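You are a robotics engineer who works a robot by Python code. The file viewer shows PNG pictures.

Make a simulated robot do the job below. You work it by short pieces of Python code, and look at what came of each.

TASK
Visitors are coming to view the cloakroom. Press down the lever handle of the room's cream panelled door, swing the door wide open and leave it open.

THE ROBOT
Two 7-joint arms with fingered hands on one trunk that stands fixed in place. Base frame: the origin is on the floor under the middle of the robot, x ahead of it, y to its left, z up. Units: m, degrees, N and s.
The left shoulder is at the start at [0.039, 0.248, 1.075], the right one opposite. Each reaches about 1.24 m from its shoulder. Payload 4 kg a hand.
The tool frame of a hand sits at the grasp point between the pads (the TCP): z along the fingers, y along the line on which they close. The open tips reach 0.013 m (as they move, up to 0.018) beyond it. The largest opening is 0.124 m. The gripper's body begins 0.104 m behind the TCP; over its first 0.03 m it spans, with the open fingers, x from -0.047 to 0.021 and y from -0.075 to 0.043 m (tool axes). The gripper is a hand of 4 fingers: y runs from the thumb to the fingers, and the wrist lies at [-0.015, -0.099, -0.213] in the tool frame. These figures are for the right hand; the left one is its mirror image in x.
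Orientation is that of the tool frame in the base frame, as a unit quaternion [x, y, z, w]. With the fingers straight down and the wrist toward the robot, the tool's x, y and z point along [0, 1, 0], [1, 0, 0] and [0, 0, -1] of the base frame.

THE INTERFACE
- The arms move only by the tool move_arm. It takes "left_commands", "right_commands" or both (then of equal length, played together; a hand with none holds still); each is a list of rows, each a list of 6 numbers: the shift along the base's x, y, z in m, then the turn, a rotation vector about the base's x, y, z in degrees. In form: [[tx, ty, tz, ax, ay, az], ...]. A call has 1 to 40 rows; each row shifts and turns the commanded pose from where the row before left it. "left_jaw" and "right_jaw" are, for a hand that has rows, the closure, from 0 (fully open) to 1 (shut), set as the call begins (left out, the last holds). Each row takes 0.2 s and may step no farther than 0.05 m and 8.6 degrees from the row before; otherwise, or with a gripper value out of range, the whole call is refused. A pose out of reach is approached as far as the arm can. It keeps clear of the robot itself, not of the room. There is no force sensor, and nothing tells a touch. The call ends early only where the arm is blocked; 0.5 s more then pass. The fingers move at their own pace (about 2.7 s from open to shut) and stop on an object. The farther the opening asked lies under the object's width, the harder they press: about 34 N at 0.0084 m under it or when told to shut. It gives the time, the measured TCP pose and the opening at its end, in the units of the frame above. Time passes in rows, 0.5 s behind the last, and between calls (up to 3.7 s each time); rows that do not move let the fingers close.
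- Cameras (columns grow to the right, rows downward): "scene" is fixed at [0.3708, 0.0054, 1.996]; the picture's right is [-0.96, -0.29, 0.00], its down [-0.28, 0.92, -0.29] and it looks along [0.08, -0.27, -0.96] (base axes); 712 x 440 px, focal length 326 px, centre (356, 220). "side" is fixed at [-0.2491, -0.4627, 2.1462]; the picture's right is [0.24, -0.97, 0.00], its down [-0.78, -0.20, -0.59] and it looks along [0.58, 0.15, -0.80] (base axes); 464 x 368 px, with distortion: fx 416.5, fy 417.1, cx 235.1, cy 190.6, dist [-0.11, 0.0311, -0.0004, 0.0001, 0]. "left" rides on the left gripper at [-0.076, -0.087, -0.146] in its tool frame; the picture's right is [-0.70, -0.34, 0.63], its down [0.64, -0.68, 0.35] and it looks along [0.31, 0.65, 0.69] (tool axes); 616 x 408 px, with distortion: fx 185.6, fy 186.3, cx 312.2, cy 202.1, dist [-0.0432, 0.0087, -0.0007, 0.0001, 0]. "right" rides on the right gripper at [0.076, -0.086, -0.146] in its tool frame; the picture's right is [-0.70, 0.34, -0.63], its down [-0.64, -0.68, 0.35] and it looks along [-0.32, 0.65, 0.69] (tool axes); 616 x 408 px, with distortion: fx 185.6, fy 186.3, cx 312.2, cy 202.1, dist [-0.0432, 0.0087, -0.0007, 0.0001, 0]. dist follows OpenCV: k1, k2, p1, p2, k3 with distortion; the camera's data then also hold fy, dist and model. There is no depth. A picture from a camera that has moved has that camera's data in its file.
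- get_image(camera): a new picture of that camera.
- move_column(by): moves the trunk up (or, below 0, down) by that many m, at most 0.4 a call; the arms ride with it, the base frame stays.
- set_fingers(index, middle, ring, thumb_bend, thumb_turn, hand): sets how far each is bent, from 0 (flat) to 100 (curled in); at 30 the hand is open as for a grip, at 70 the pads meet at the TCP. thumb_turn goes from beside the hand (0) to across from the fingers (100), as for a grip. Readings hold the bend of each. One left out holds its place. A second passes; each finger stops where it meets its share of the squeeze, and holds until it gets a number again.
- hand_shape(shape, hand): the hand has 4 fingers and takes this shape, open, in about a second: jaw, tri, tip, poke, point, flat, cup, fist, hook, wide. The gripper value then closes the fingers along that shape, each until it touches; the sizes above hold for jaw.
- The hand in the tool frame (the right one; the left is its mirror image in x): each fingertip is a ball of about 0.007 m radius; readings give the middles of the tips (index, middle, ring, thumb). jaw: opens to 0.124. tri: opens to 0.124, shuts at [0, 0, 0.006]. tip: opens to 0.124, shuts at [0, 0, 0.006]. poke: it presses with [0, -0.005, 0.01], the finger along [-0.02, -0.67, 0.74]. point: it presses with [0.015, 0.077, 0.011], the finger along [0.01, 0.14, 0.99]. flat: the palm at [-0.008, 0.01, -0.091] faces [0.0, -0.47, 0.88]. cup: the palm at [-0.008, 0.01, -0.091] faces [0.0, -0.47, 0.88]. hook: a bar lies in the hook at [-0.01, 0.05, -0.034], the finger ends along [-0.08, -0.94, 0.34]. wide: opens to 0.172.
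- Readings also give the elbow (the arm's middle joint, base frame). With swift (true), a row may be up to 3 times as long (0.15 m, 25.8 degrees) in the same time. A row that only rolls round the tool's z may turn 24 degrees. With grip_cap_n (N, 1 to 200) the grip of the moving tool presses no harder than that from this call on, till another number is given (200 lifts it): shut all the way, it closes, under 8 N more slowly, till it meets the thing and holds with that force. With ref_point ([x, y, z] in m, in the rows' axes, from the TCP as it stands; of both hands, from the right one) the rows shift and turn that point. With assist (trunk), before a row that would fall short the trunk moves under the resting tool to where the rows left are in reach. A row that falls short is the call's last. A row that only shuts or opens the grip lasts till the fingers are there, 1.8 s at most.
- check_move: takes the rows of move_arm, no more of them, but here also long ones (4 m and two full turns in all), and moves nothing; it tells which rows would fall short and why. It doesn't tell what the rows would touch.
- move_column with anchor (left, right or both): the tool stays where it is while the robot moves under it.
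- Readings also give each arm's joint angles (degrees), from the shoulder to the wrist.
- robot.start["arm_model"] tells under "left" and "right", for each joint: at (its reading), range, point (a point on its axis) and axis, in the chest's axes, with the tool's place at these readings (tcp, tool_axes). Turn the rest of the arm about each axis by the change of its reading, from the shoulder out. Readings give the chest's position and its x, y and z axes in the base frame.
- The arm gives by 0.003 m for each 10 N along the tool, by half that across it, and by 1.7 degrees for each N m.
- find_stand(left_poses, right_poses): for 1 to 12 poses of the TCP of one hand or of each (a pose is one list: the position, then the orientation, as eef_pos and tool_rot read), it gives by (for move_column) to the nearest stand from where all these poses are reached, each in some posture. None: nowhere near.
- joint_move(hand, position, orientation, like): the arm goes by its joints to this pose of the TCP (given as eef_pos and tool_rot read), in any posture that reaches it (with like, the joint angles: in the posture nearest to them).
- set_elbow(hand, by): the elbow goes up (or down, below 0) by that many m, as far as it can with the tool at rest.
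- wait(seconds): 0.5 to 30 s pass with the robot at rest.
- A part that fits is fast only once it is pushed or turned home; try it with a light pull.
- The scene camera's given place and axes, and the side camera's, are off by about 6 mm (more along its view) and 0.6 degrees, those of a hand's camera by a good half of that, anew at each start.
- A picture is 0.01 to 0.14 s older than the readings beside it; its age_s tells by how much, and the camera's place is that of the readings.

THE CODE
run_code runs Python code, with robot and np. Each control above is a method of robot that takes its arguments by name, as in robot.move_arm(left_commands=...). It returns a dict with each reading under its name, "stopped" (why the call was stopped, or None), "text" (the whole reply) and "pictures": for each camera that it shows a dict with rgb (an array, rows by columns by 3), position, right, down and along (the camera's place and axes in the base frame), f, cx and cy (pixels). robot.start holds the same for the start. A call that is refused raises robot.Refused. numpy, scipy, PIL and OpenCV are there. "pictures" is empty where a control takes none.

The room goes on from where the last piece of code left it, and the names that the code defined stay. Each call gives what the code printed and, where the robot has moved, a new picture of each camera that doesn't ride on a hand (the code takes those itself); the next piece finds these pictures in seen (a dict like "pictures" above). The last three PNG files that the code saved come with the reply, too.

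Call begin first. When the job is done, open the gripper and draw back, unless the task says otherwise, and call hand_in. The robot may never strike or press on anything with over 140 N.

Request:
begin()

```text
The code runs in /workdir/runs/start0.
time: 0.0
left_eef_pos: [0.6328, -0.003, 1.1201]
left_tool_rot: [0.707, 0.707, -0.001, -0.002]
left_grip_width: 0.1235
left_shape: jaw
left_bend: [30.0, 30.0, 30.0, 30.0, 98.0]
left_fingertips: [[-0.0076, 0.0689, 0.0046], [0.0089, 0.0689, 0.0053], [0.0258, 0.0692, -0.0008], [0.0002, -0.069, 0.0013]]
left_joint angles: [111.7, 29.5, -73.4, 114.4, 73.1, -102.1, 80.2]
left_elbow: [0.4923, 0.4736, 1.198]
right_eef_pos: [0.4059, -0.5568, 1.1793]
right_tool_rot: [0.707, 0.707, -0.001, -0.001]
right_grip_width: 0.124
right_shape: jaw
right_bend: [30.0, 30.0, 30.0, 30.0, 98.0]
right_fingertips: [[0.0085, 0.0691, 0.0049], [-0.0089, 0.0687, 0.0043], [-0.0259, 0.07, -0.0006], [0.0001, -0.069, 0.0004]]
right_joint angles: [77.6, 105.6, -28.7, 125.3, 103.3, -86.3, 26.9]
right_elbow: [-0.0638, -0.7541, 1.15]
trunk travel left (down, up): [-0.237, 0.241]
chest position: [0.0027, -0.0032, 1.0781]
chest axes: [[0.9898, 0.0002, -0.1423], [0.0002, 1.0, 0.003], [0.1423, -0.003, 0.9898]]
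at 0 s; pictures: scene, side
```

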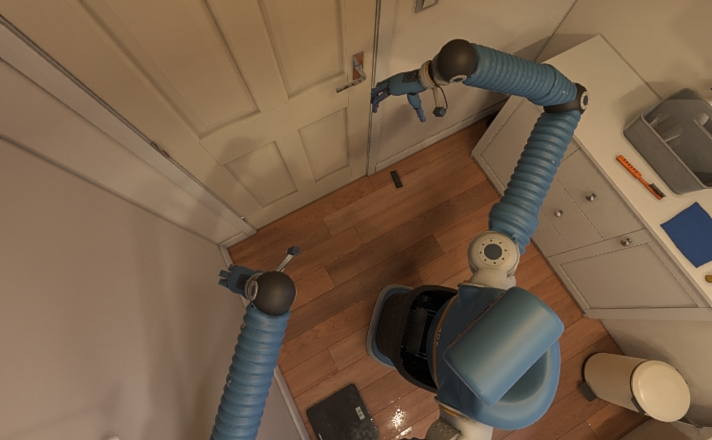

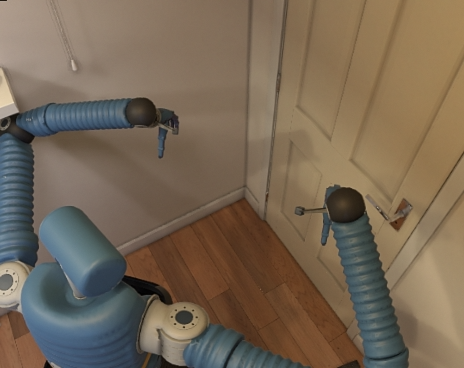

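```python
from PIL import Image
import json
print(robot.start.keys())
print(robot.start['arm_model'])
for k,p in robot.start['pictures'].items():
    print(k,{a:b for a,b in p.items() if a!='rgb'})
def save(p,name,scale=2,crop=None):
    im=Image.fromarray(np.array(p['rgb']).astype(np.uint8))
    if crop: im=im.crop(crop)
    im=im.resize((int(im.width*scale),int(im.height*scale)),Image.LANCZOS)
    im.save(name)
save(robot.start['pictures']['scene'],'scene.png',2)
r=robot.get_image(camera='right'); print(r.keys())
pr=r['pictures']['right']; save(pr,'right.png',2)
l=robot.get_image(camera='left'); pl=l['pictures']['left']; save(pl,'left.png',2)
print({a:b for a,b in pr.items() if a!='rgb'})
```

```text
dict_keys(['stopped', 'text', 'time', 'left_eef_pos', 'left_tool_rot', 'left_grip_width', 'left_shape', 'left_bend', 'left_fingertips', 'left_joint angles', 'left_elbow', 'right_eef_pos', 'right_tool_rot', 'right_grip_width', 'right_shape', 'right_bend', 'right_fingertips', 'right_joint angles', 'right_elbow', 'trunk travel left (down, up)', 'chest position', 'chest axes', 'pictures', 'arm_model'])
{'left': {'at': [111.71, 29.48, -73.39, 114.42, 73.14, -102.11, 80.23], 'range': [[-66.0, 170.0], [-23.0, 147.0], [-147.0, 147.0], [2.0, 144.0], [-164.0, 164.0], [-115.0, 115.0], [-172.0, 172.0]], 'point': [[0.0361, 0.166, 0.0011], [0.0362, 0.2513, 0.0009], [0.1622, 0.3282, 0.0513], [0.4684, 0.4771, 0.1852], [0.4952, 0.3331, 0.2442], [0.4844, 0.0191, 0.3325], [0.5235, 0.0189, 0.2938]], 'axis': [[-0.0004, -1.0, 0.003], [-0.3731, 0.0029, 0.9278], [-0.8079, -0.4928, -0.3233], [0.4879, -0.2516, -0.8358], [0.033, 0.9622, -0.2704], [-0.6932, -0.1729, -0.6997], [-0.7109, 0.004, 0.7033]], 'slides': [False, False, False, False, False, False, False], 'tcp': [0.6132, 0.003, 0.1359], 'tool_axes':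 [[0.0007, 1.0, -0.0051], [0.9895, 0.0001, 0.1445], [0.1445, -0.0051, -0.9895]]}, 'right': {'at': [77.57, 105.56, -28.66, 125.33, 103.32, -86.35, 26.86], 'range': [[-66.0, 170.0], [-23.0, 147.0], [-147.0, 147.0], [2.0, 144.0], [-164.0, 164.0], [-115.0, 115.0], [-172.0, 172.0]], 'point': [[0.036, -0.1595, 0.0021], [0.036, -0.2448, 0.0024], [-0.005, -0.395, 0.0117], [-0.0773, -0.7502, 0.0612], [0.0315, -0.712, 0.169], [0.2509, -0.5639, 0.3601], [0.2899, -0.5642, 0.3215]], 'axis': [[-0.0004, -1.0, 0.003], [-0.2119, -0.0028, -0.9773], [-0.2626, -0.963, 0.0597], [-0.7244, 0.2377, 0.6471], [0.6719, 0.4535, 0.5856], [0.317, -0.8906, 0.326], [0.7108, -0.0044, -0.7034]], 'slides': [False, False, False, False, False, False, False], 'tcp': [0.3797, -0.5501, 0.1634], 'tool_axes': [[0.0008, 1.0, -0.0054], [0.9895, 0.0, 0.1444], [0.1444, -0.0055, -0.9895]]}}
scene {'position': array([0.3708, 0.0054, 1.996 ]), 'right': array([-0.9566, -0.2915,  0.    ]), 'down': array([-0.2793,  0.9167, -0.2858]), 'along': array([ 0.0833, -0.2734, -0.9583]), 'f': 325.7, 'cx': 356.0, 'cy': 220.0, 'age_s': 0.02}
right {'position': array([ 0.3176, -0.4806,  1.3247]), 'right': array([ 0.3374, -0.6969,  0.6328]), 'down': array([-0.6827, -0.6441, -0.3452]), 'along': array([ 0.6481, -0.3156, -0.6931]), 'f': 185.6, 'cx': 312.2, 'cy': 202.1, 'fy': 186.3, 'dist': array([-0.0432,  0.0087, -0.0007,  0.0001,  0.    ]), 'model': 'radial', 'age_s': 0.043}
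left {'position': array([ 0.5475, -0.0823,  1.2662]), 'right': array([-0.3391, -0.6956, -0.6333]), 'down': array([-0.6811,  0.6459, -0.3448]), 'along': array([ 0.6489,  0.3144, -0.6928]), 'f': 185.6, 'cx': 312.2, 'cy': 202.1, 'fy': 186.3, 'dist': array([-0.0432,  0.0087, -0.0007,  0.0001,  0.    ]), 'model': 'radial', 'age_s': 0.048}
side {'position': array([-0.2491, -0.4627,  2.1462]), 'right': array([ 0.245 , -0.9695,  0.    ]), 'down': array([-0.7799, -0.1971, -0.594 ]), 'along': array([ 0.5759,  0.1456, -0.8044]), 'f': 416.5, 'cx': 235.1, 'cy': 190.6, 'fy': 417.1, 'dist': array([-1.10e-01,  3.11e-02, -4.00e-04,  1.00e-04,  0.00e+00]), 'model': 'radial', 'age_s': 0.04}
dict_keys(['stopped', 'text', 'taken', 'pictures'])
{'position': array([ 0.3176, -0.4806,  1.3247]), 'right': array([ 0.3374, -0.6969,  0.6328]), 'down': array([-0.6827, -0.6441, -0.3452]), 'along': array([ 0.6481, -0.3156, -0.6931]), 'f': 185.6, 'cx': 312.2, 'cy': 202.1, 'fy': 186.3, 'dist': array([-0.0432,  0.0087, -0.0007,  0.0001,  0.    ]), 'model': 'radial', 'age_s': 0.043}
at 0 s; pictures: scene.png, right.png, left.png
```

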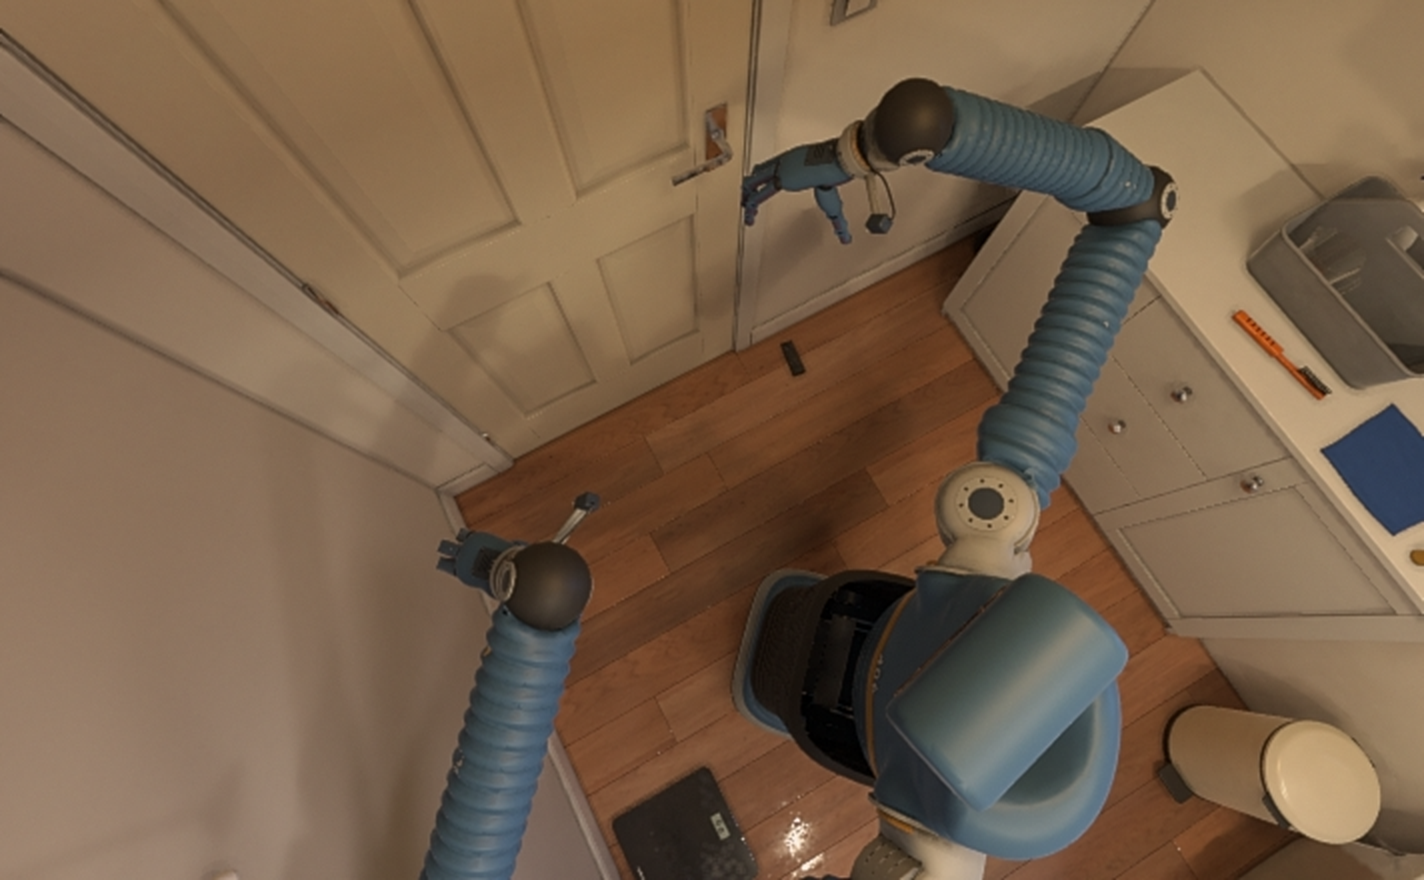

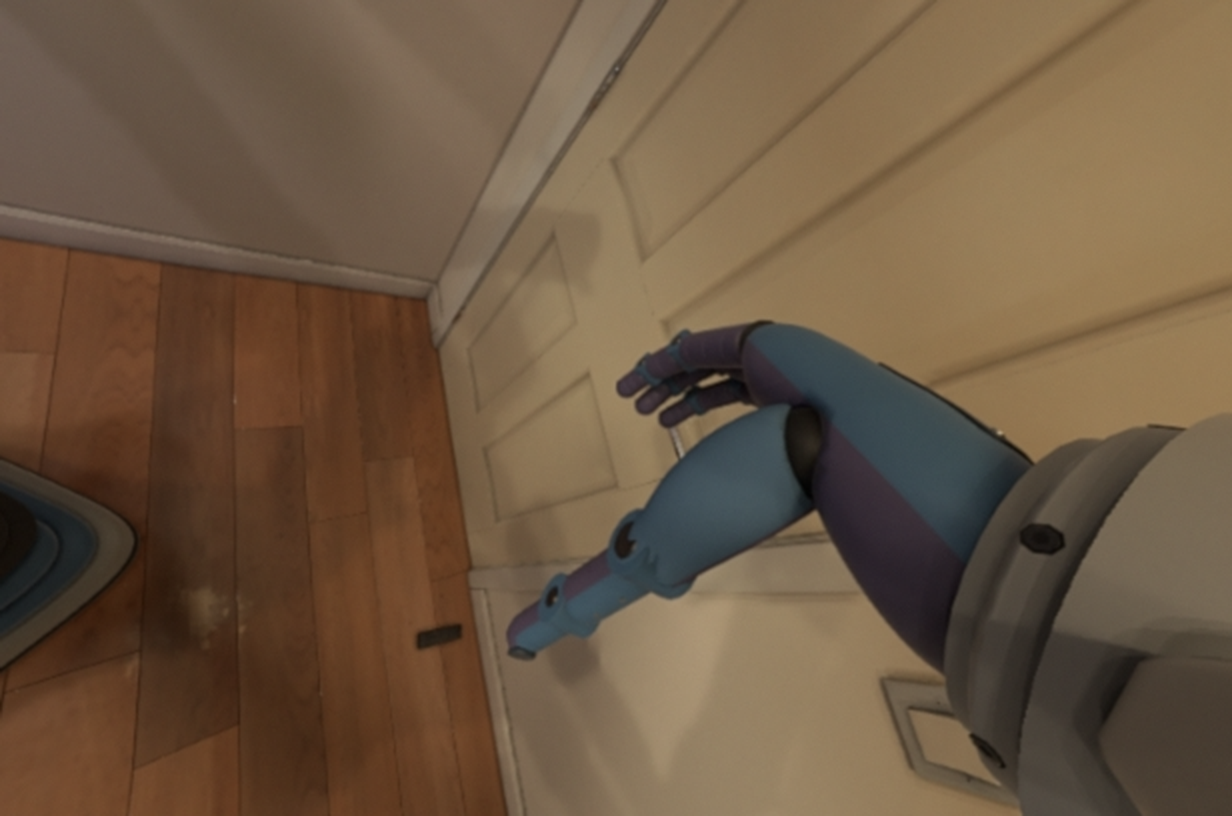

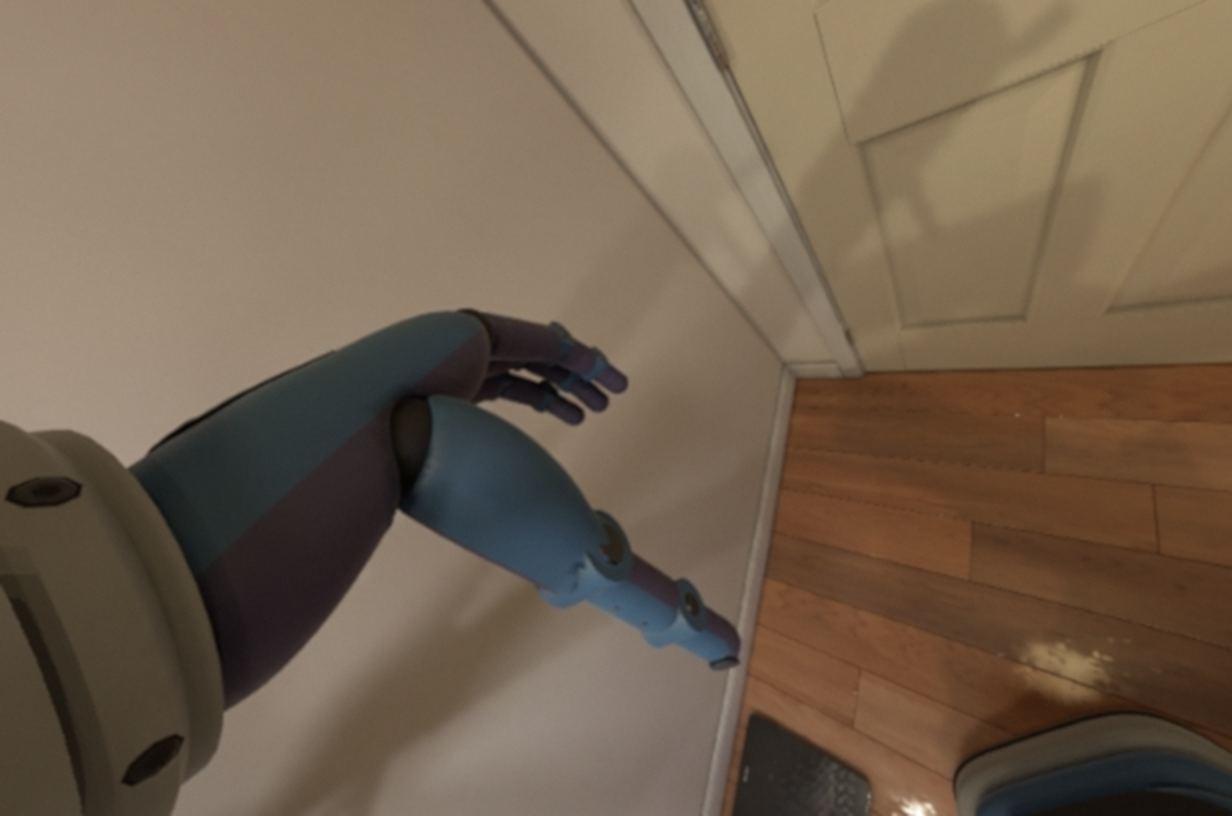

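```python
import cv2
from scipy.spatial.transform import Rotation as R
np.set_printoptions(precision=4,suppress=True)
def ray(p,u,v):
    fx=p['f'];fy=p.get('fy',fx)
    K=np.array([[fx,0,p['cx']],[0,fy,p['cy']],[0,0,1.]])
    d=np.array(p.get('dist',np.zeros(5)),float)
    xy=cv2.undistortPointsIter(np.array([[[u,v]]],float),K,d,None,None,(3,100,1e-9))[0,0]
    w=xy[0]*np.array(p['right'])+xy[1]*np.array(p['down'])+np.array(p['along'])
    return np.array(p['position']),w/np.linalg.norm(w)
def onz(p,u,v,z=0):
    o,w=ray(p,u,v); return o+w*(z-o[2])/w[2]
def proj(p,X):
    X=np.atleast_2d(X)-np.array(p['position'])
    c=np.stack([X@p['right'],X@p['down'],X@p['along']],1)
    fx=p['f'];fy=p.get('fy',fx)
    K=np.array([[fx,0,p['cx']],[0,fy,p['cy']],[0,0,1.]])
    d=np.array(p.get('dist',np.zeros(5)),float)
    return cv2.projectPoints(c.reshape(-1,1,3),np.zeros(3),np.zeros(3),K,d)[0].reshape(-1,2)
def tri(*obs):
    A=np.zeros((3,3));b=np.zeros(3);rs=[]
    for p,u,v in obs:
        o,w=ray(p,u,v);M=np.eye(3)-np.outer(w,w);A+=M;b+=M@o;rs.append((o,M))
    X=np.linalg.solve(A,b)
    return X,[float(np.linalg.norm(M@(X-o))) for o,M in rs]
S0=robot.start['pictures']['scene'];D0=robot.start['pictures']['side']
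for n,(u,v) in dict(hingebot=(513,462),latchbot=(736,350),corner=(455,497),wall2=(612,870),wedge=(793,358),wedge1=(788,342),wedge2=(799,374),cab=(945,315),cab2=(1165,632),base1=(765,575),base2=(735,700),scale=(708,768),bin=(1180,790)).items():
    print(n,onz(S0,u/2,v/2))
save(S0,'a.png',8,(320,30,400,120))
save(D0,'b.png',8,(350,170,440,250))
save(D0,'c.png',3)
```

```text
hingebot [ 1.1257 -0.3109  0.    ]
latchbot [ 0.559 -0.887  0.   ]
corner [ 1.2564 -0.1533  0.    ]
wall2 [0.4505 0.6606 0.    ]
wedge [ 0.3697 -0.9144  0.    ]
wedge1 [ 0.4007 -0.9657  0.    ]
wedge2 [ 0.3361 -0.8649  0.    ]
cab [-0.0827 -1.2176  0.    ]
cab2 [-0.901  -0.3888  0.    ]
base1 [ 0.268  -0.2048  0.    ]
base2 [0.2555 0.1584 0.    ]
scale [0.2776 0.3494 0.    ]
bin [-0.9828  0.0228  0.    ]
at 0 s; pictures: a.png, b.png, c.png
```

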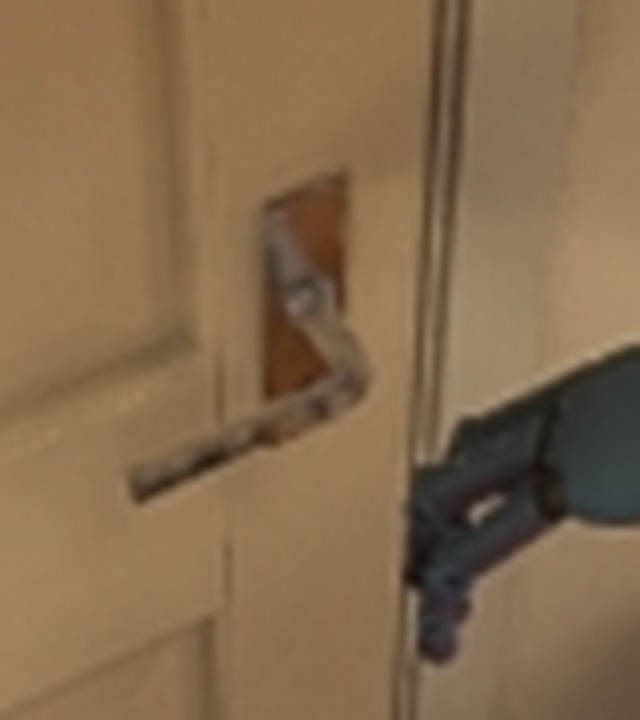

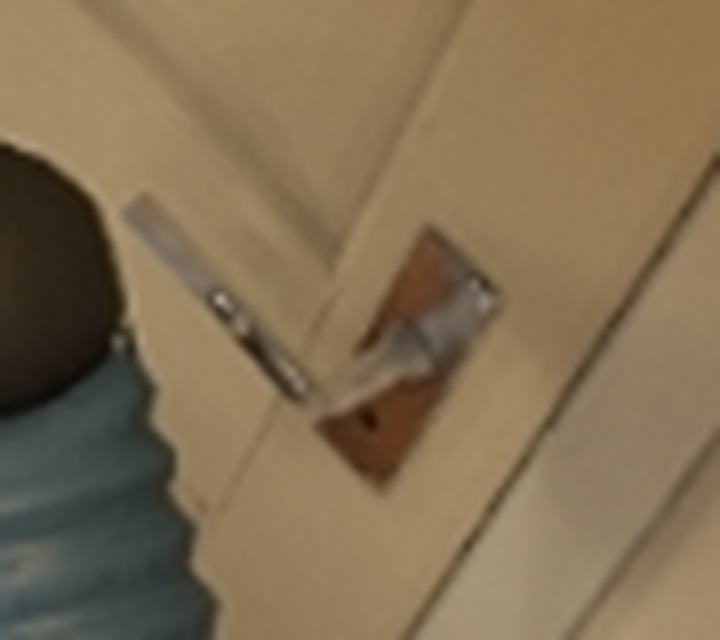

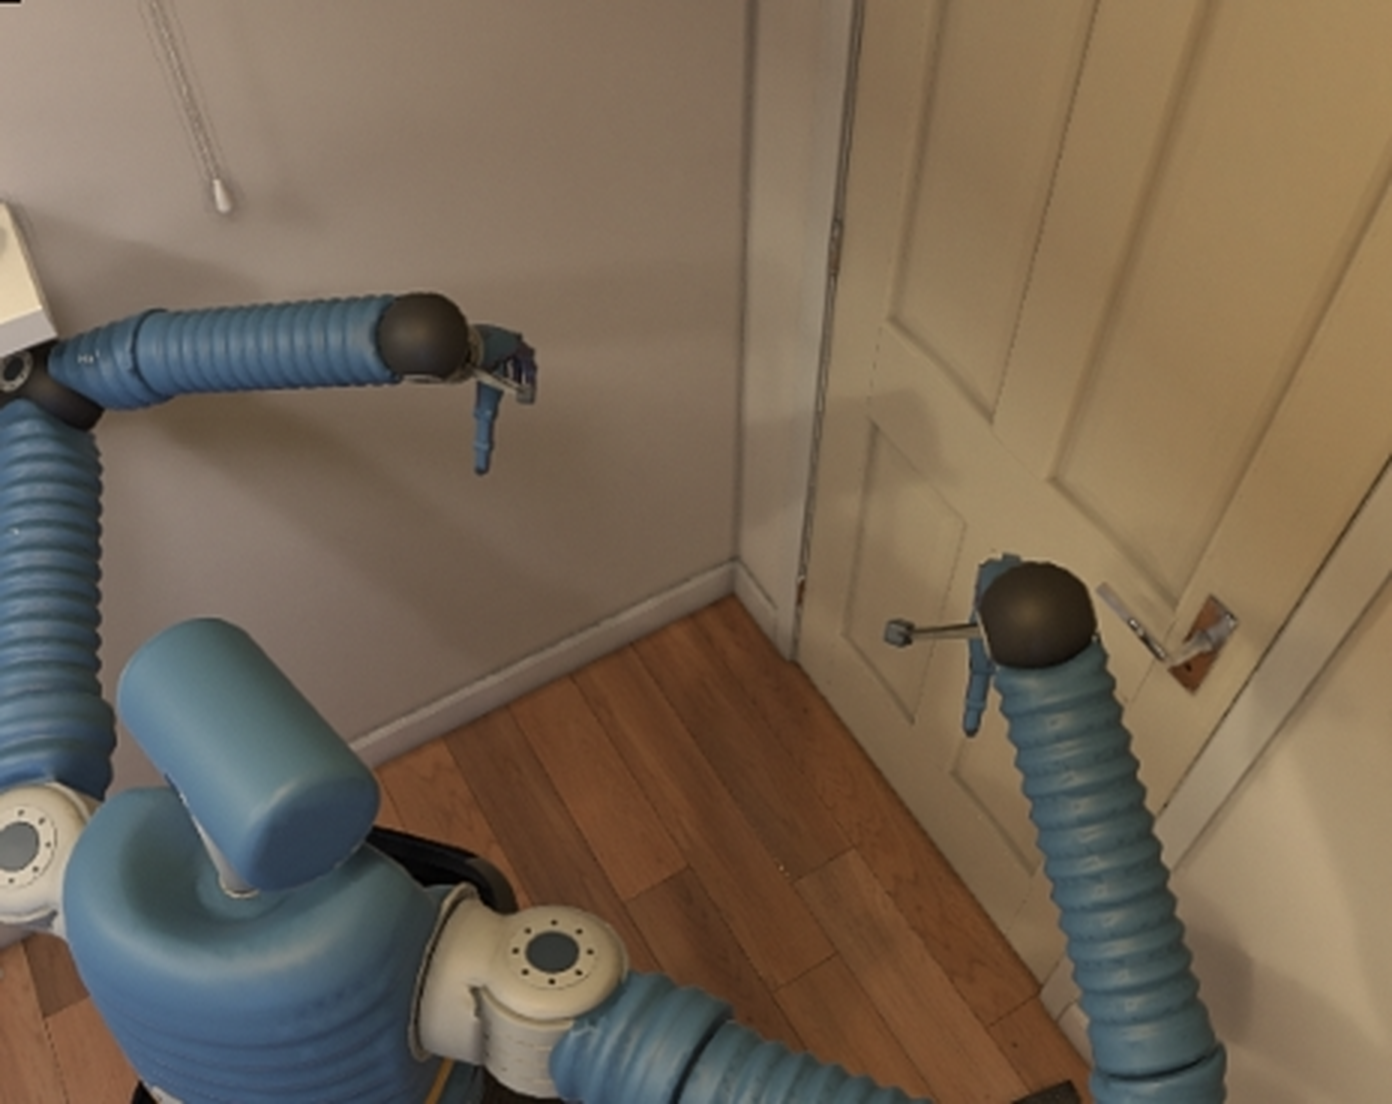

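```python
def sa(x,y): return (320+x/8-0.5+0.06,30+y/8-0.5+0.06)
def sb(x,y): return (350+x/8-0.5+0.06,170+y/8-0.5+0.06)
print('tip',tri((S0,*sa(135,487)),(D0,*sb(133,203))))
print('elbow',tri((S0,*sa(352,383)),(D0,*sb(315,408))))
print('root',tri((S0,*sa(303,293)),(D0,*sb(412,348))))
print('plate TL',tri((S0,*sa(263,205)),(D0,*sb(430,226))))
print('plate TR',tri((S0,*sa(348,172)),(D0,*sb(502,298))))
print('hinge mid',tri((S0,320/2,298/2),(D0,835/3,250/3),(pr,612/2,75/2)))
print('hinge low',tri((S0,487/2,437/2),(D0,802/3,590/3),(pl,850/2,337/2)))
print('corner',tri((S0,455/2,497/2),(D0,735/3,595/3),(pl,797/2,378/2),(pr,428/2,298/2)))
print('hingebot',tri((S0,513/2,462/2),(D0,795/3,660/3),(pl,862/2,374/2),(pr,438/2,347/2)))
print('latchbot',tri((S0,736/2,350/2),(D0,1040/3,995/3),(pr,469/2,572/2)))
print('pull',tri((S0,226/2,876/2),(D0,222/3,195/3)))
print('wedge',tri((S0,793/2,358/2),(pr,439/2,636/2)))
print('panel corner',tri((S0,401/2,277/2),(D0,888/3,320/3),(pr,612/2,160/2)))
print('panel corner2',tri((S0,521/2,223/2),(D0,993/3,422/3),(pr,644/2,261/2)))
print('panel corner3',tri((S0,578/2,197/2),(D0,1048/3,481/3),(pr,663/2,322/2)))
```

```text
tip (array([ 0.6523, -0.6969,  1.0272]), [0.009672608052046913, 0.009672608052046753])
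elbow (array([ 0.5767, -0.7811,  1.0183]), [0.012803983326640053, 0.012803983326639836])
root (array([ 0.6112, -0.8176,  1.024 ]), [0.011728632076297636, 0.011728632076297527])
plate TL (array([ 0.6256, -0.8043,  1.0854]), [0.010873330433233906, 0.010873330433234003])
plate TR (array([ 0.5967, -0.8329,  1.0847]), [0.010136792022669223, 0.010136792022669084])
hinge mid (array([ 1.1027, -0.3003,  1.0695]), [0.009727695281542579, 0.01373030235850579, 0.005607601366412268])
hinge low (array([ 1.1136, -0.3116,  0.2553]), [0.011780267386832563, 0.007870124138990119, 0.007018342066565462])
corner (array([ 1.2325, -0.1508,  0.0352]), [0.007584321170276101, 0.011148772497558627, 0.005131358275799297, 0.008215168156295756])
hingebot (array([ 1.1073, -0.3025,  0.0247]), [0.009353914600229694, 0.007177347332009424, 0.001607382148846638, 0.009138676073824969])
latchbot (array([ 0.5444, -0.8584,  0.0258]), [0.019392332622391265, 0.008393749592657377, 0.013815281265120641])
pull (array([0.7435, 0.3496, 1.291 ]), [0.00265682370843641, 0.0026568237084361825])
wedge (array([ 0.3611, -0.8154,  0.2105]), [0.00893827616971051, 0.00893827616971047])
panel corner (array([ 1.044 , -0.3931,  1.0044]), [0.00944543292812104, 0.005763744485860386, 0.004214572832190002])
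panel corner2 (array([ 0.8876, -0.5501,  1.0059]), [0.010033555122029173, 0.00423937836625693, 0.006908101227165511])
panel corner3 (array([ 0.811 , -0.6297,  1.0029]), [0.01162150715097634, 0.006571727258036338, 0.005284275314868438])
at 0 s; pictures: none, as the robot has not moved
```

```python
AM=robot.start['arm_model']
last=robot.start
def fk(side,q,st=None):
    st=st or last
    m=AM[side]; C=np.array(st['chest position']); A=np.array(st['chest axes']).T
    Rm=np.eye(3); t=np.zeros(3); pts=[]
    for i in range(7):
        p=np.array(m['point'][i]); a=np.array(m['axis'][i]); a=a/np.linalg.norm(a)
        pts.append(Rm@p+t)
        Ri=R.from_rotvec(a*np.radians(q[i]-m['at'][i])).as_matrix()
        t=Rm@(p-Ri@p)+t; Rm=Rm@Ri
    tcp=Rm@np.array(m['tcp'])+t; T=Rm@np.array(m['tool_axes']).T
    return np.array([C+A@p for p in pts]), C+A@tcp, A@T
for s in ('left','right'):
    print(fk(s,last[s+'_joint angles']))
def onplane(p,u,v,P,n):
    o,w=ray(p,u,v); return o+w*((np.array(P)-o)@n)/(w@n)
nw=np.array([.707,.707,0])
for uv in [(8,203),(55,335),(0,350),(222,195)]:
    print(uv,onplane(D0,uv[0]/3,uv[1]/3,[1.2325,-0.14,0],nw))
save(D0,'c.png',6,(0,0,160,200))
print(robot.check_move(left_commands=[[-0.25,0.1,0,0,0,60]])['text'])
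```

```text
(array([[0.0386, 0.1628, 1.0745],
       [0.0387, 0.2481, 1.0746],
       [0.1706, 0.3249, 1.1068],
       [0.4927, 0.4736, 1.1961],
       [0.5277, 0.3295, 1.2502],
       [0.5298, 0.0152, 1.3382],
       [0.563 , 0.0151, 1.2944]]), array([ 0.6294, -0.0002,  1.1253]), array([[-0.0002,  1.    ,  0.0026],
       [ 1.    ,  0.0002, -0.002 ],
       [-0.002 ,  0.0026, -1.    ]]))
(array([[ 0.0386, -0.1627,  1.0746],
       [ 0.0386, -0.248 ,  1.0746],
       [-0.0008, -0.3982,  1.0892],
       [-0.0656, -0.7535,  1.1475],
       [ 0.0575, -0.7158,  1.2388],
       [ 0.302 , -0.5685,  1.3972],
       [ 0.3352, -0.5687,  1.3535]]), array([ 0.4017, -0.5541,  1.1843]), array([[ 0.0018,  1.    ,  0.003 ],
       [ 1.    , -0.0018, -0.0018],
       [-0.0017,  0.003 , -1.    ]]))
(8, 203) [0.5919 0.5006 1.3691]
(55, 335) [0.5774 0.5151 1.1926]
(0, 350) [0.5343 0.5582 1.2002]
(222, 195) [0.7413 0.3512 1.2917]
every row is in reach
left fingertips at the last pose, as now bent (base frame): [[0.423, 0.153, 1.118], [0.409, 0.162, 1.118], [0.394, 0.171, 1.123], [0.347, 0.038, 1.122]]
at 0 s; pictures: scene, side, c.png
```

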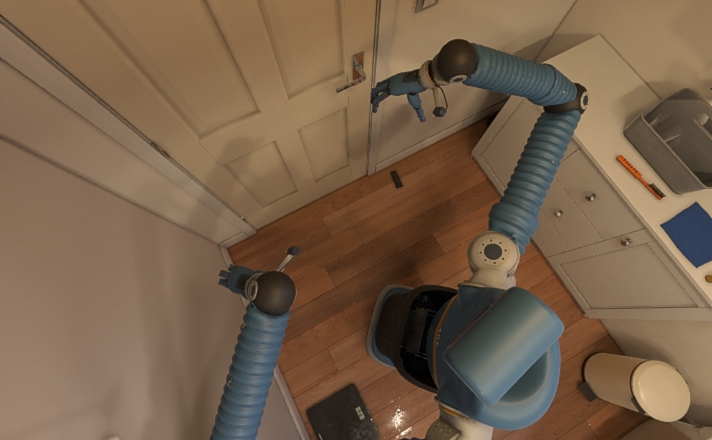

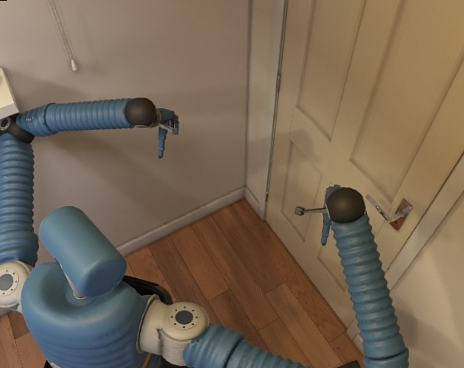

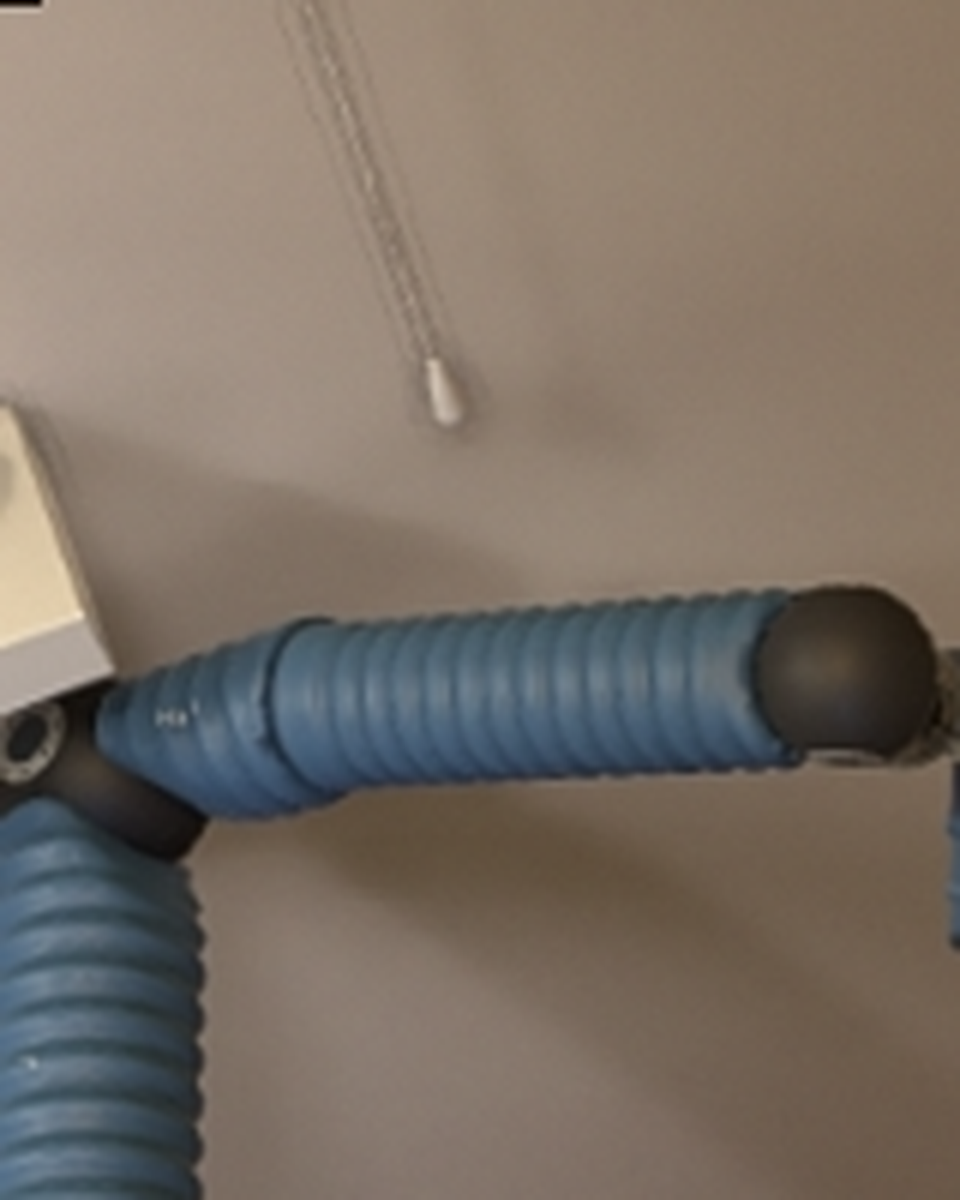

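```python
def show(r,sides=('left','right')):
    global last
    if 'left_eef_pos' in r: last=r
    print('t',r.get('time'),'stopped',r['stopped'])
    for s in sides:
        print(s,'pos',r[s+'_eef_pos'],'rot',r[s+'_tool_rot'],'elbow',r[s+'_elbow'],'q',r[s+'_joint angles'],'bend',r[s+'_bend'])
    print('chest',r['chest position'],r['chest axes'][0])
def rows_to(side,pos=None,rot=None,step=0.03,astep=5,n=None):
    p0=np.array(last[side+'_eef_pos']); R0=R.from_quat(last[side+'_tool_rot'])
    d=np.zeros(3) if pos is None else np.array(pos)-p0
    rv=np.zeros(3) if rot is None else np.degrees((rot*R0.inv()).as_rotvec())
    n=n or int(max(1,np.ceil(np.linalg.norm(d)/step),np.ceil(np.linalg.norm(rv)/astep)))
    return [list(map(float,np.r_[d/n,rv/n]))]*n
r=robot.move_arm(left_commands=[[0,-0.012,-0.008,0,-3,0]]*5); show(r,['left'])
print(r['text'])
```

```text
t 2.2 stopped None
left pos [0.6316, -0.0612, 1.0836] rot [0.7, 0.702, 0.092, 0.093] elbow [0.5107, 0.4325, 1.1962] q [111.7, 24.7, -79.9, 120.7, 56.3, -100.7, 89.9] bend [30.0, 30.0, 30.0, 30.0, 98.0]
chest [0.003, -0.0039, 1.0798] [0.99, 0.0005, -0.1408]
time: 2.2
left_eef_pos: [0.6316, -0.0612, 1.0836]
left_tool_rot: [0.7, 0.702, 0.092, 0.093]
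left_grip_width: 0.1238
left_shape: jaw
left_bend: [30.0, 30.0, 30.0, 30.0, 98.0]
left_fingertips: [[-0.0076, 0.0689, 0.0046], [0.0089, 0.0689, 0.0053], [0.0258, 0.0692, -0.0008], [0.0002, -0.069, 0.0013]]
left_joint angles: [111.7, 24.7, -79.9, 120.7, 56.3, -100.7, 89.9]
left_elbow: [0.5107, 0.4325, 1.1962]
right_eef_pos: [0.4055, -0.5569, 1.1794]
right_tool_rot: [0.707, 0.707, 0.0, -0.002]
right_grip_width: 0.124
right_shape: jaw
right_bend: [30.0, 30.0, 30.0, 30.0, 98.0]
right_fingertips: [[0.0085, 0.0691, 0.0049], [-0.0089, 0.0687, 0.0043], [-0.0259, 0.07, -0.0006], [0.0001, -0.069, 0.0004]]
right_joint angles: [77.8, 105.5, -29.0, 125.4, 103.2, -86.4, 26.9]
right_elbow: [-0.0638, -0.7541, 1.15]
left joints allow a turn about the tool's z of: [250.0, -120.0]
trunk travel left (down, up): [-0.237, 0.241]
chest position: [0.003, -0.0039, 1.0798]
chest axes: [[0.99, 0.0005, -0.1408], [0.0, 1.0, 0.0034], [0.1408, -0.0034, 0.99]]
at 2 s; pictures: scene, side
```

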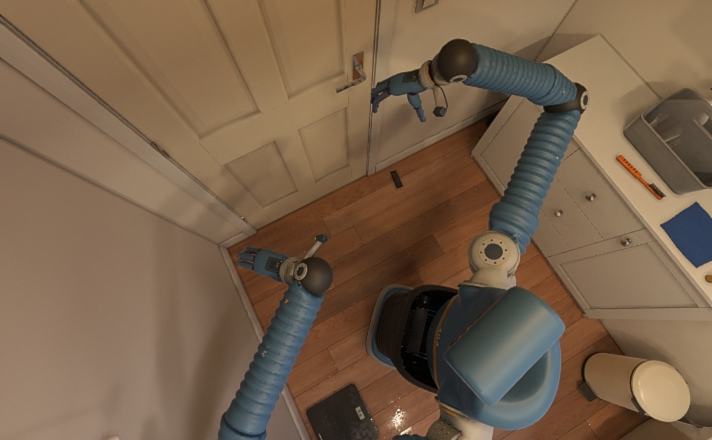

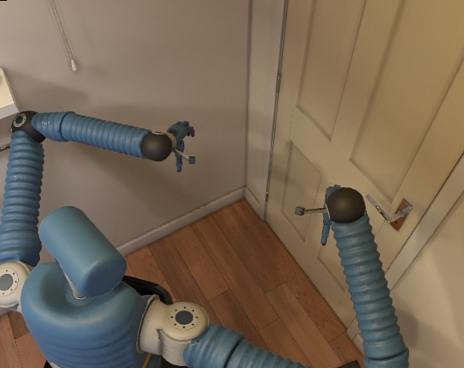

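```python
def wrist_off(side):
    w=np.array([-0.015 if side=='right' else 0.015,-0.099,-0.213])
    return R.from_quat(last[side+'_tool_rot']).apply(w)
R0=R.from_quat(last['right_tool_rot'])
Rt=R.from_euler('z',85,degrees=True)*R.from_euler('y',-25,degrees=True)*R0
rows=rows_to('right',rot=Rt,astep=6)
print(robot.check_move(right_commands=rows,ref_point=list(map(float,wrist_off('right'))))['text'])
r=robot.move_arm(right_commands=rows,ref_point=list(map(float,wrist_off('right')))); show(r,['right'])
P1=robot.get_image(camera='right')['pictures']['right']; save(P1,'right.png',2)
```

```text
every row is in reach
right fingertips at the last pose, as now bent (base frame): [[0.304, -0.327, 1.267], [0.321, -0.328, 1.267], [0.338, -0.331, 1.272], [0.301, -0.454, 1.213]]
t 6.4 stopped None
right pos [0.3076, -0.3935, 1.2428] rot [0.044, 0.976, 0.215, 0.01] elbow [-0.0276, -0.7645, 1.1049] q [96.4, 99.7, -42.7, 125.3, 163.4, -78.8, -38.8] bend [30.0, 30.0, 30.0, 30.0, 98.0]
chest [0.0033, -0.0038, 1.0798] [0.99, 0.0004, -0.1412]
at 6 s; pictures: scene, side, right.png
```

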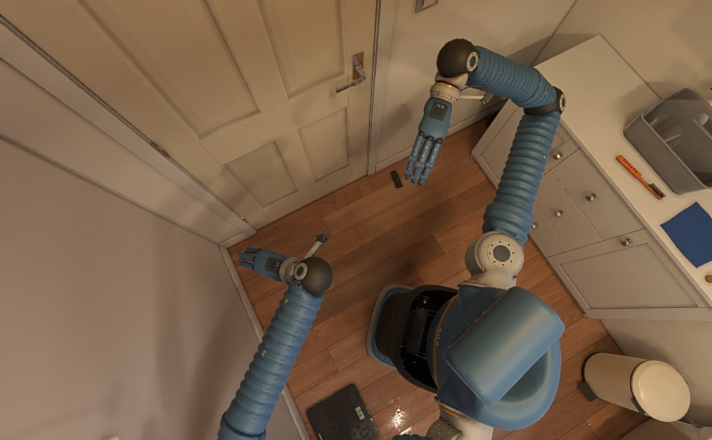

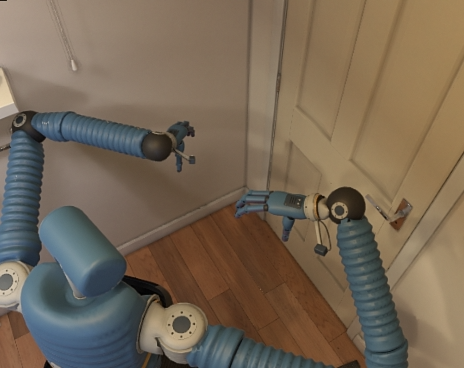

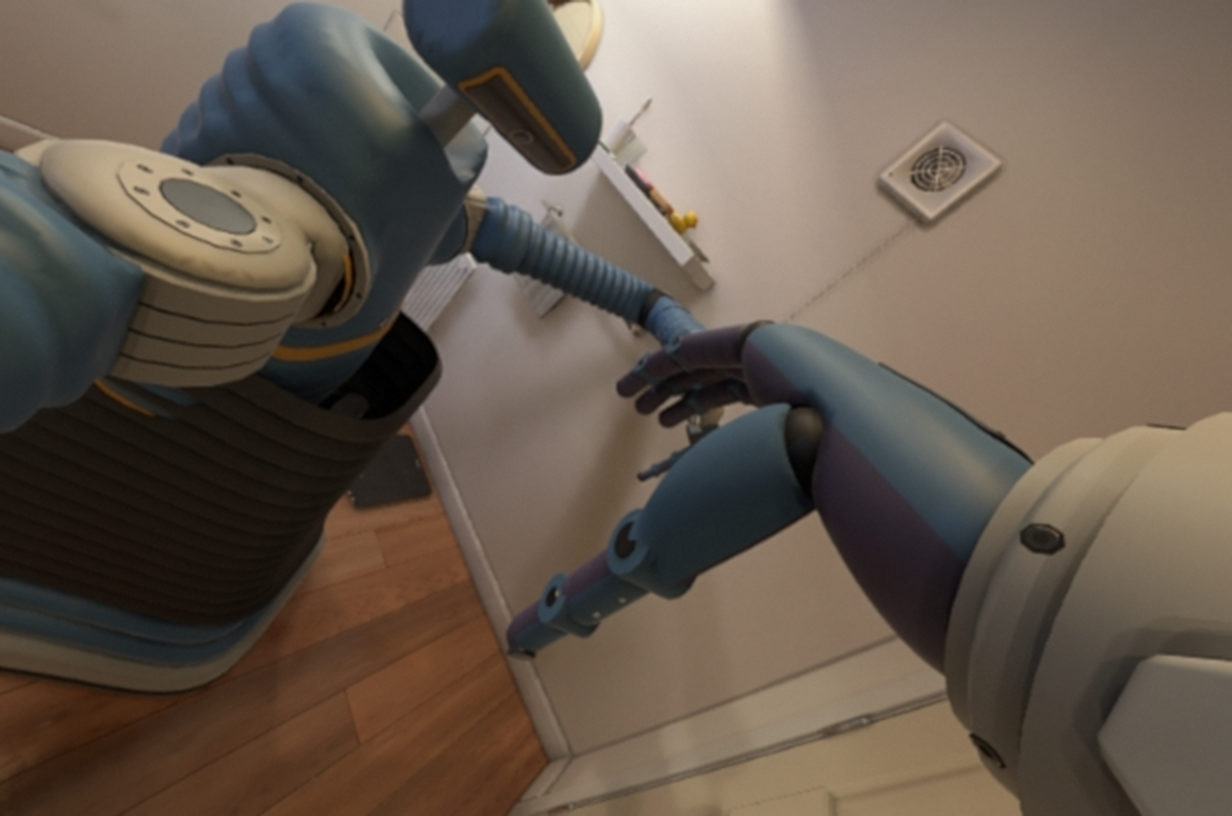

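```python
save(P1,'a.png',6,(190,30,380,200))
D1=seen['side']; save(D1,'b.png',8,(0,50,100,180))
for nme,uv in dict(shelf_wallend=(714,283),shelf_front=(700,290),shelf_far=(590,155),rail_near=(641,335),rail_far=(557,207),towelbot=(540,318),rad=(475,265),rad2=(425,330)).items():
    print(nme,[onplane(P1,uv[0]/2,uv[1]/2,np.array([1.2325,-0.14,0])-d*nw,nw) for d in (0,0.06,0.12)])
```

```text
shelf_wallend [array([0.591 , 0.5015, 1.3523]), array([0.5685, 0.4392, 1.3514]), array([0.5459, 0.3769, 1.3505])]
shelf_front [array([0.5822, 0.5103, 1.3124]), array([0.5602, 0.4475, 1.3139]), array([0.5381, 0.3847, 1.3155])]
shelf_far [array([0.1211, 0.9714, 1.3179]), array([0.127 , 0.8807, 1.3191]), array([0.1329, 0.7899, 1.3203])]
rail_near [array([0.5683, 0.5242, 1.1014]), array([0.5472, 0.4605, 1.1157]), array([0.526 , 0.3969, 1.13  ])]
rail_far [array([0.1482, 0.9443, 1.1215]), array([0.1525, 0.8552, 1.1346]), array([0.1567, 0.7661, 1.1477])]
towelbot [array([0.3446, 0.7479, 0.8405]), array([0.337 , 0.6707, 0.8706]), array([0.3293, 0.5935, 0.9007])]
rad [array([0.0467, 1.0458, 0.7103]), array([0.0571, 0.9506, 0.7483]), array([0.0675, 0.8553, 0.7863])]
rad2 [array([0.0472, 1.0453, 0.3202]), array([0.0576, 0.9501, 0.3818]), array([0.068 , 0.8549, 0.4434])]
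at 6 s; pictures: a.png, b.png
```

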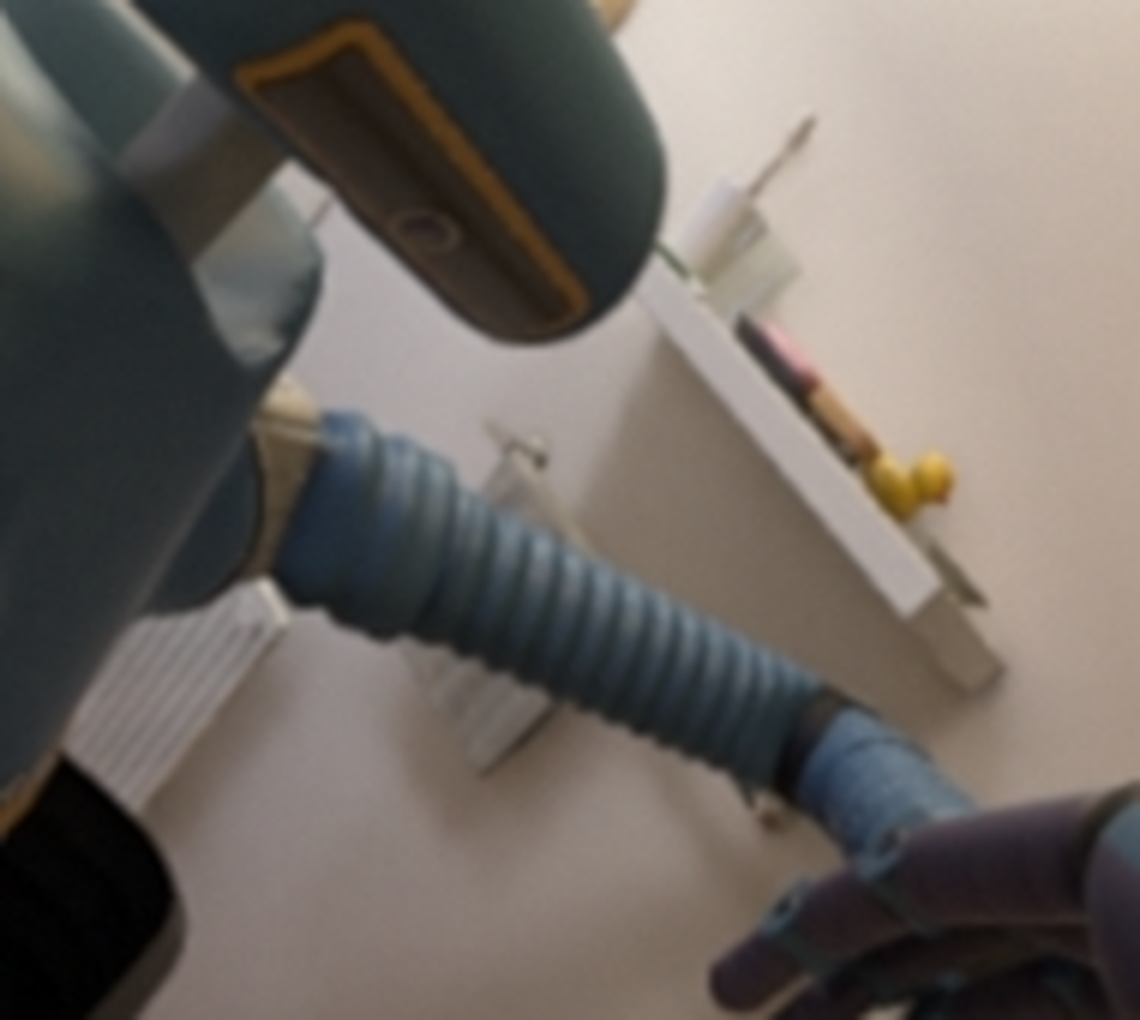

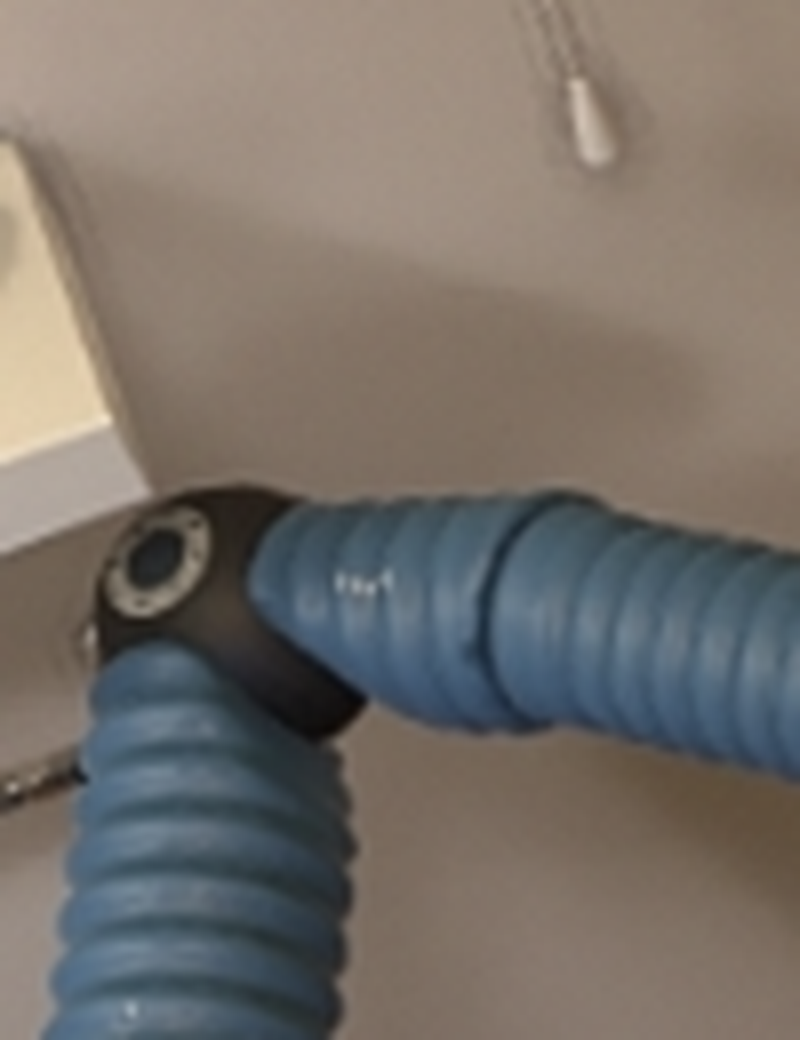

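```python
Rdown=R.from_matrix(np.array([[0,1,0],[1,0,0],[0,0,-1.]]).T)
Rt=R.from_euler('z',-45,degrees=True)*Rdown
rows=rows_to('right',rot=Rt,astep=6)
r=robot.move_arm(right_commands=rows,ref_point=list(map(float,wrist_off('right')))); show(r,['right'])
P2=robot.get_image(camera='right')['pictures']['right']; save(P2,'right.png',2)
r=robot.move_arm(left_commands=[[0.012,-0.025,0,0,-1,-4]]*6,ref_point=list(map(float,wrist_off('left')))); show(r,['left'])
```

```text
t 11.3 stopped None
right pos [0.3868, -0.6328, 1.1816] rot [0.923, 0.385, 0.0, 0.003] elbow [-0.1112, -0.7274, 1.2117] q [65.2, 114.1, -22.8, 125.1, 88.6, -94.7, 61.7] bend [30.0, 30.0, 30.0, 30.0, 98.0]
chest [0.0028, -0.0037, 1.08] [0.9901, 0.0005, -0.1405]
t 13.0 stopped None
left pos [0.7037, -0.2776, 1.0934] rot [0.825, 0.536, 0.106, 0.143] elbow [0.5474, 0.282, 1.1863] q [109.6, 7.6, -80.9, 99.8, 48.6, -78.6, 71.1] bend [30.0, 30.0, 30.0, 30.0, 98.0]
chest [0.0036, -0.0055, 1.0795] [0.9899, 0.0008, -0.142]
at 13 s; pictures: scene, side, right.png
```

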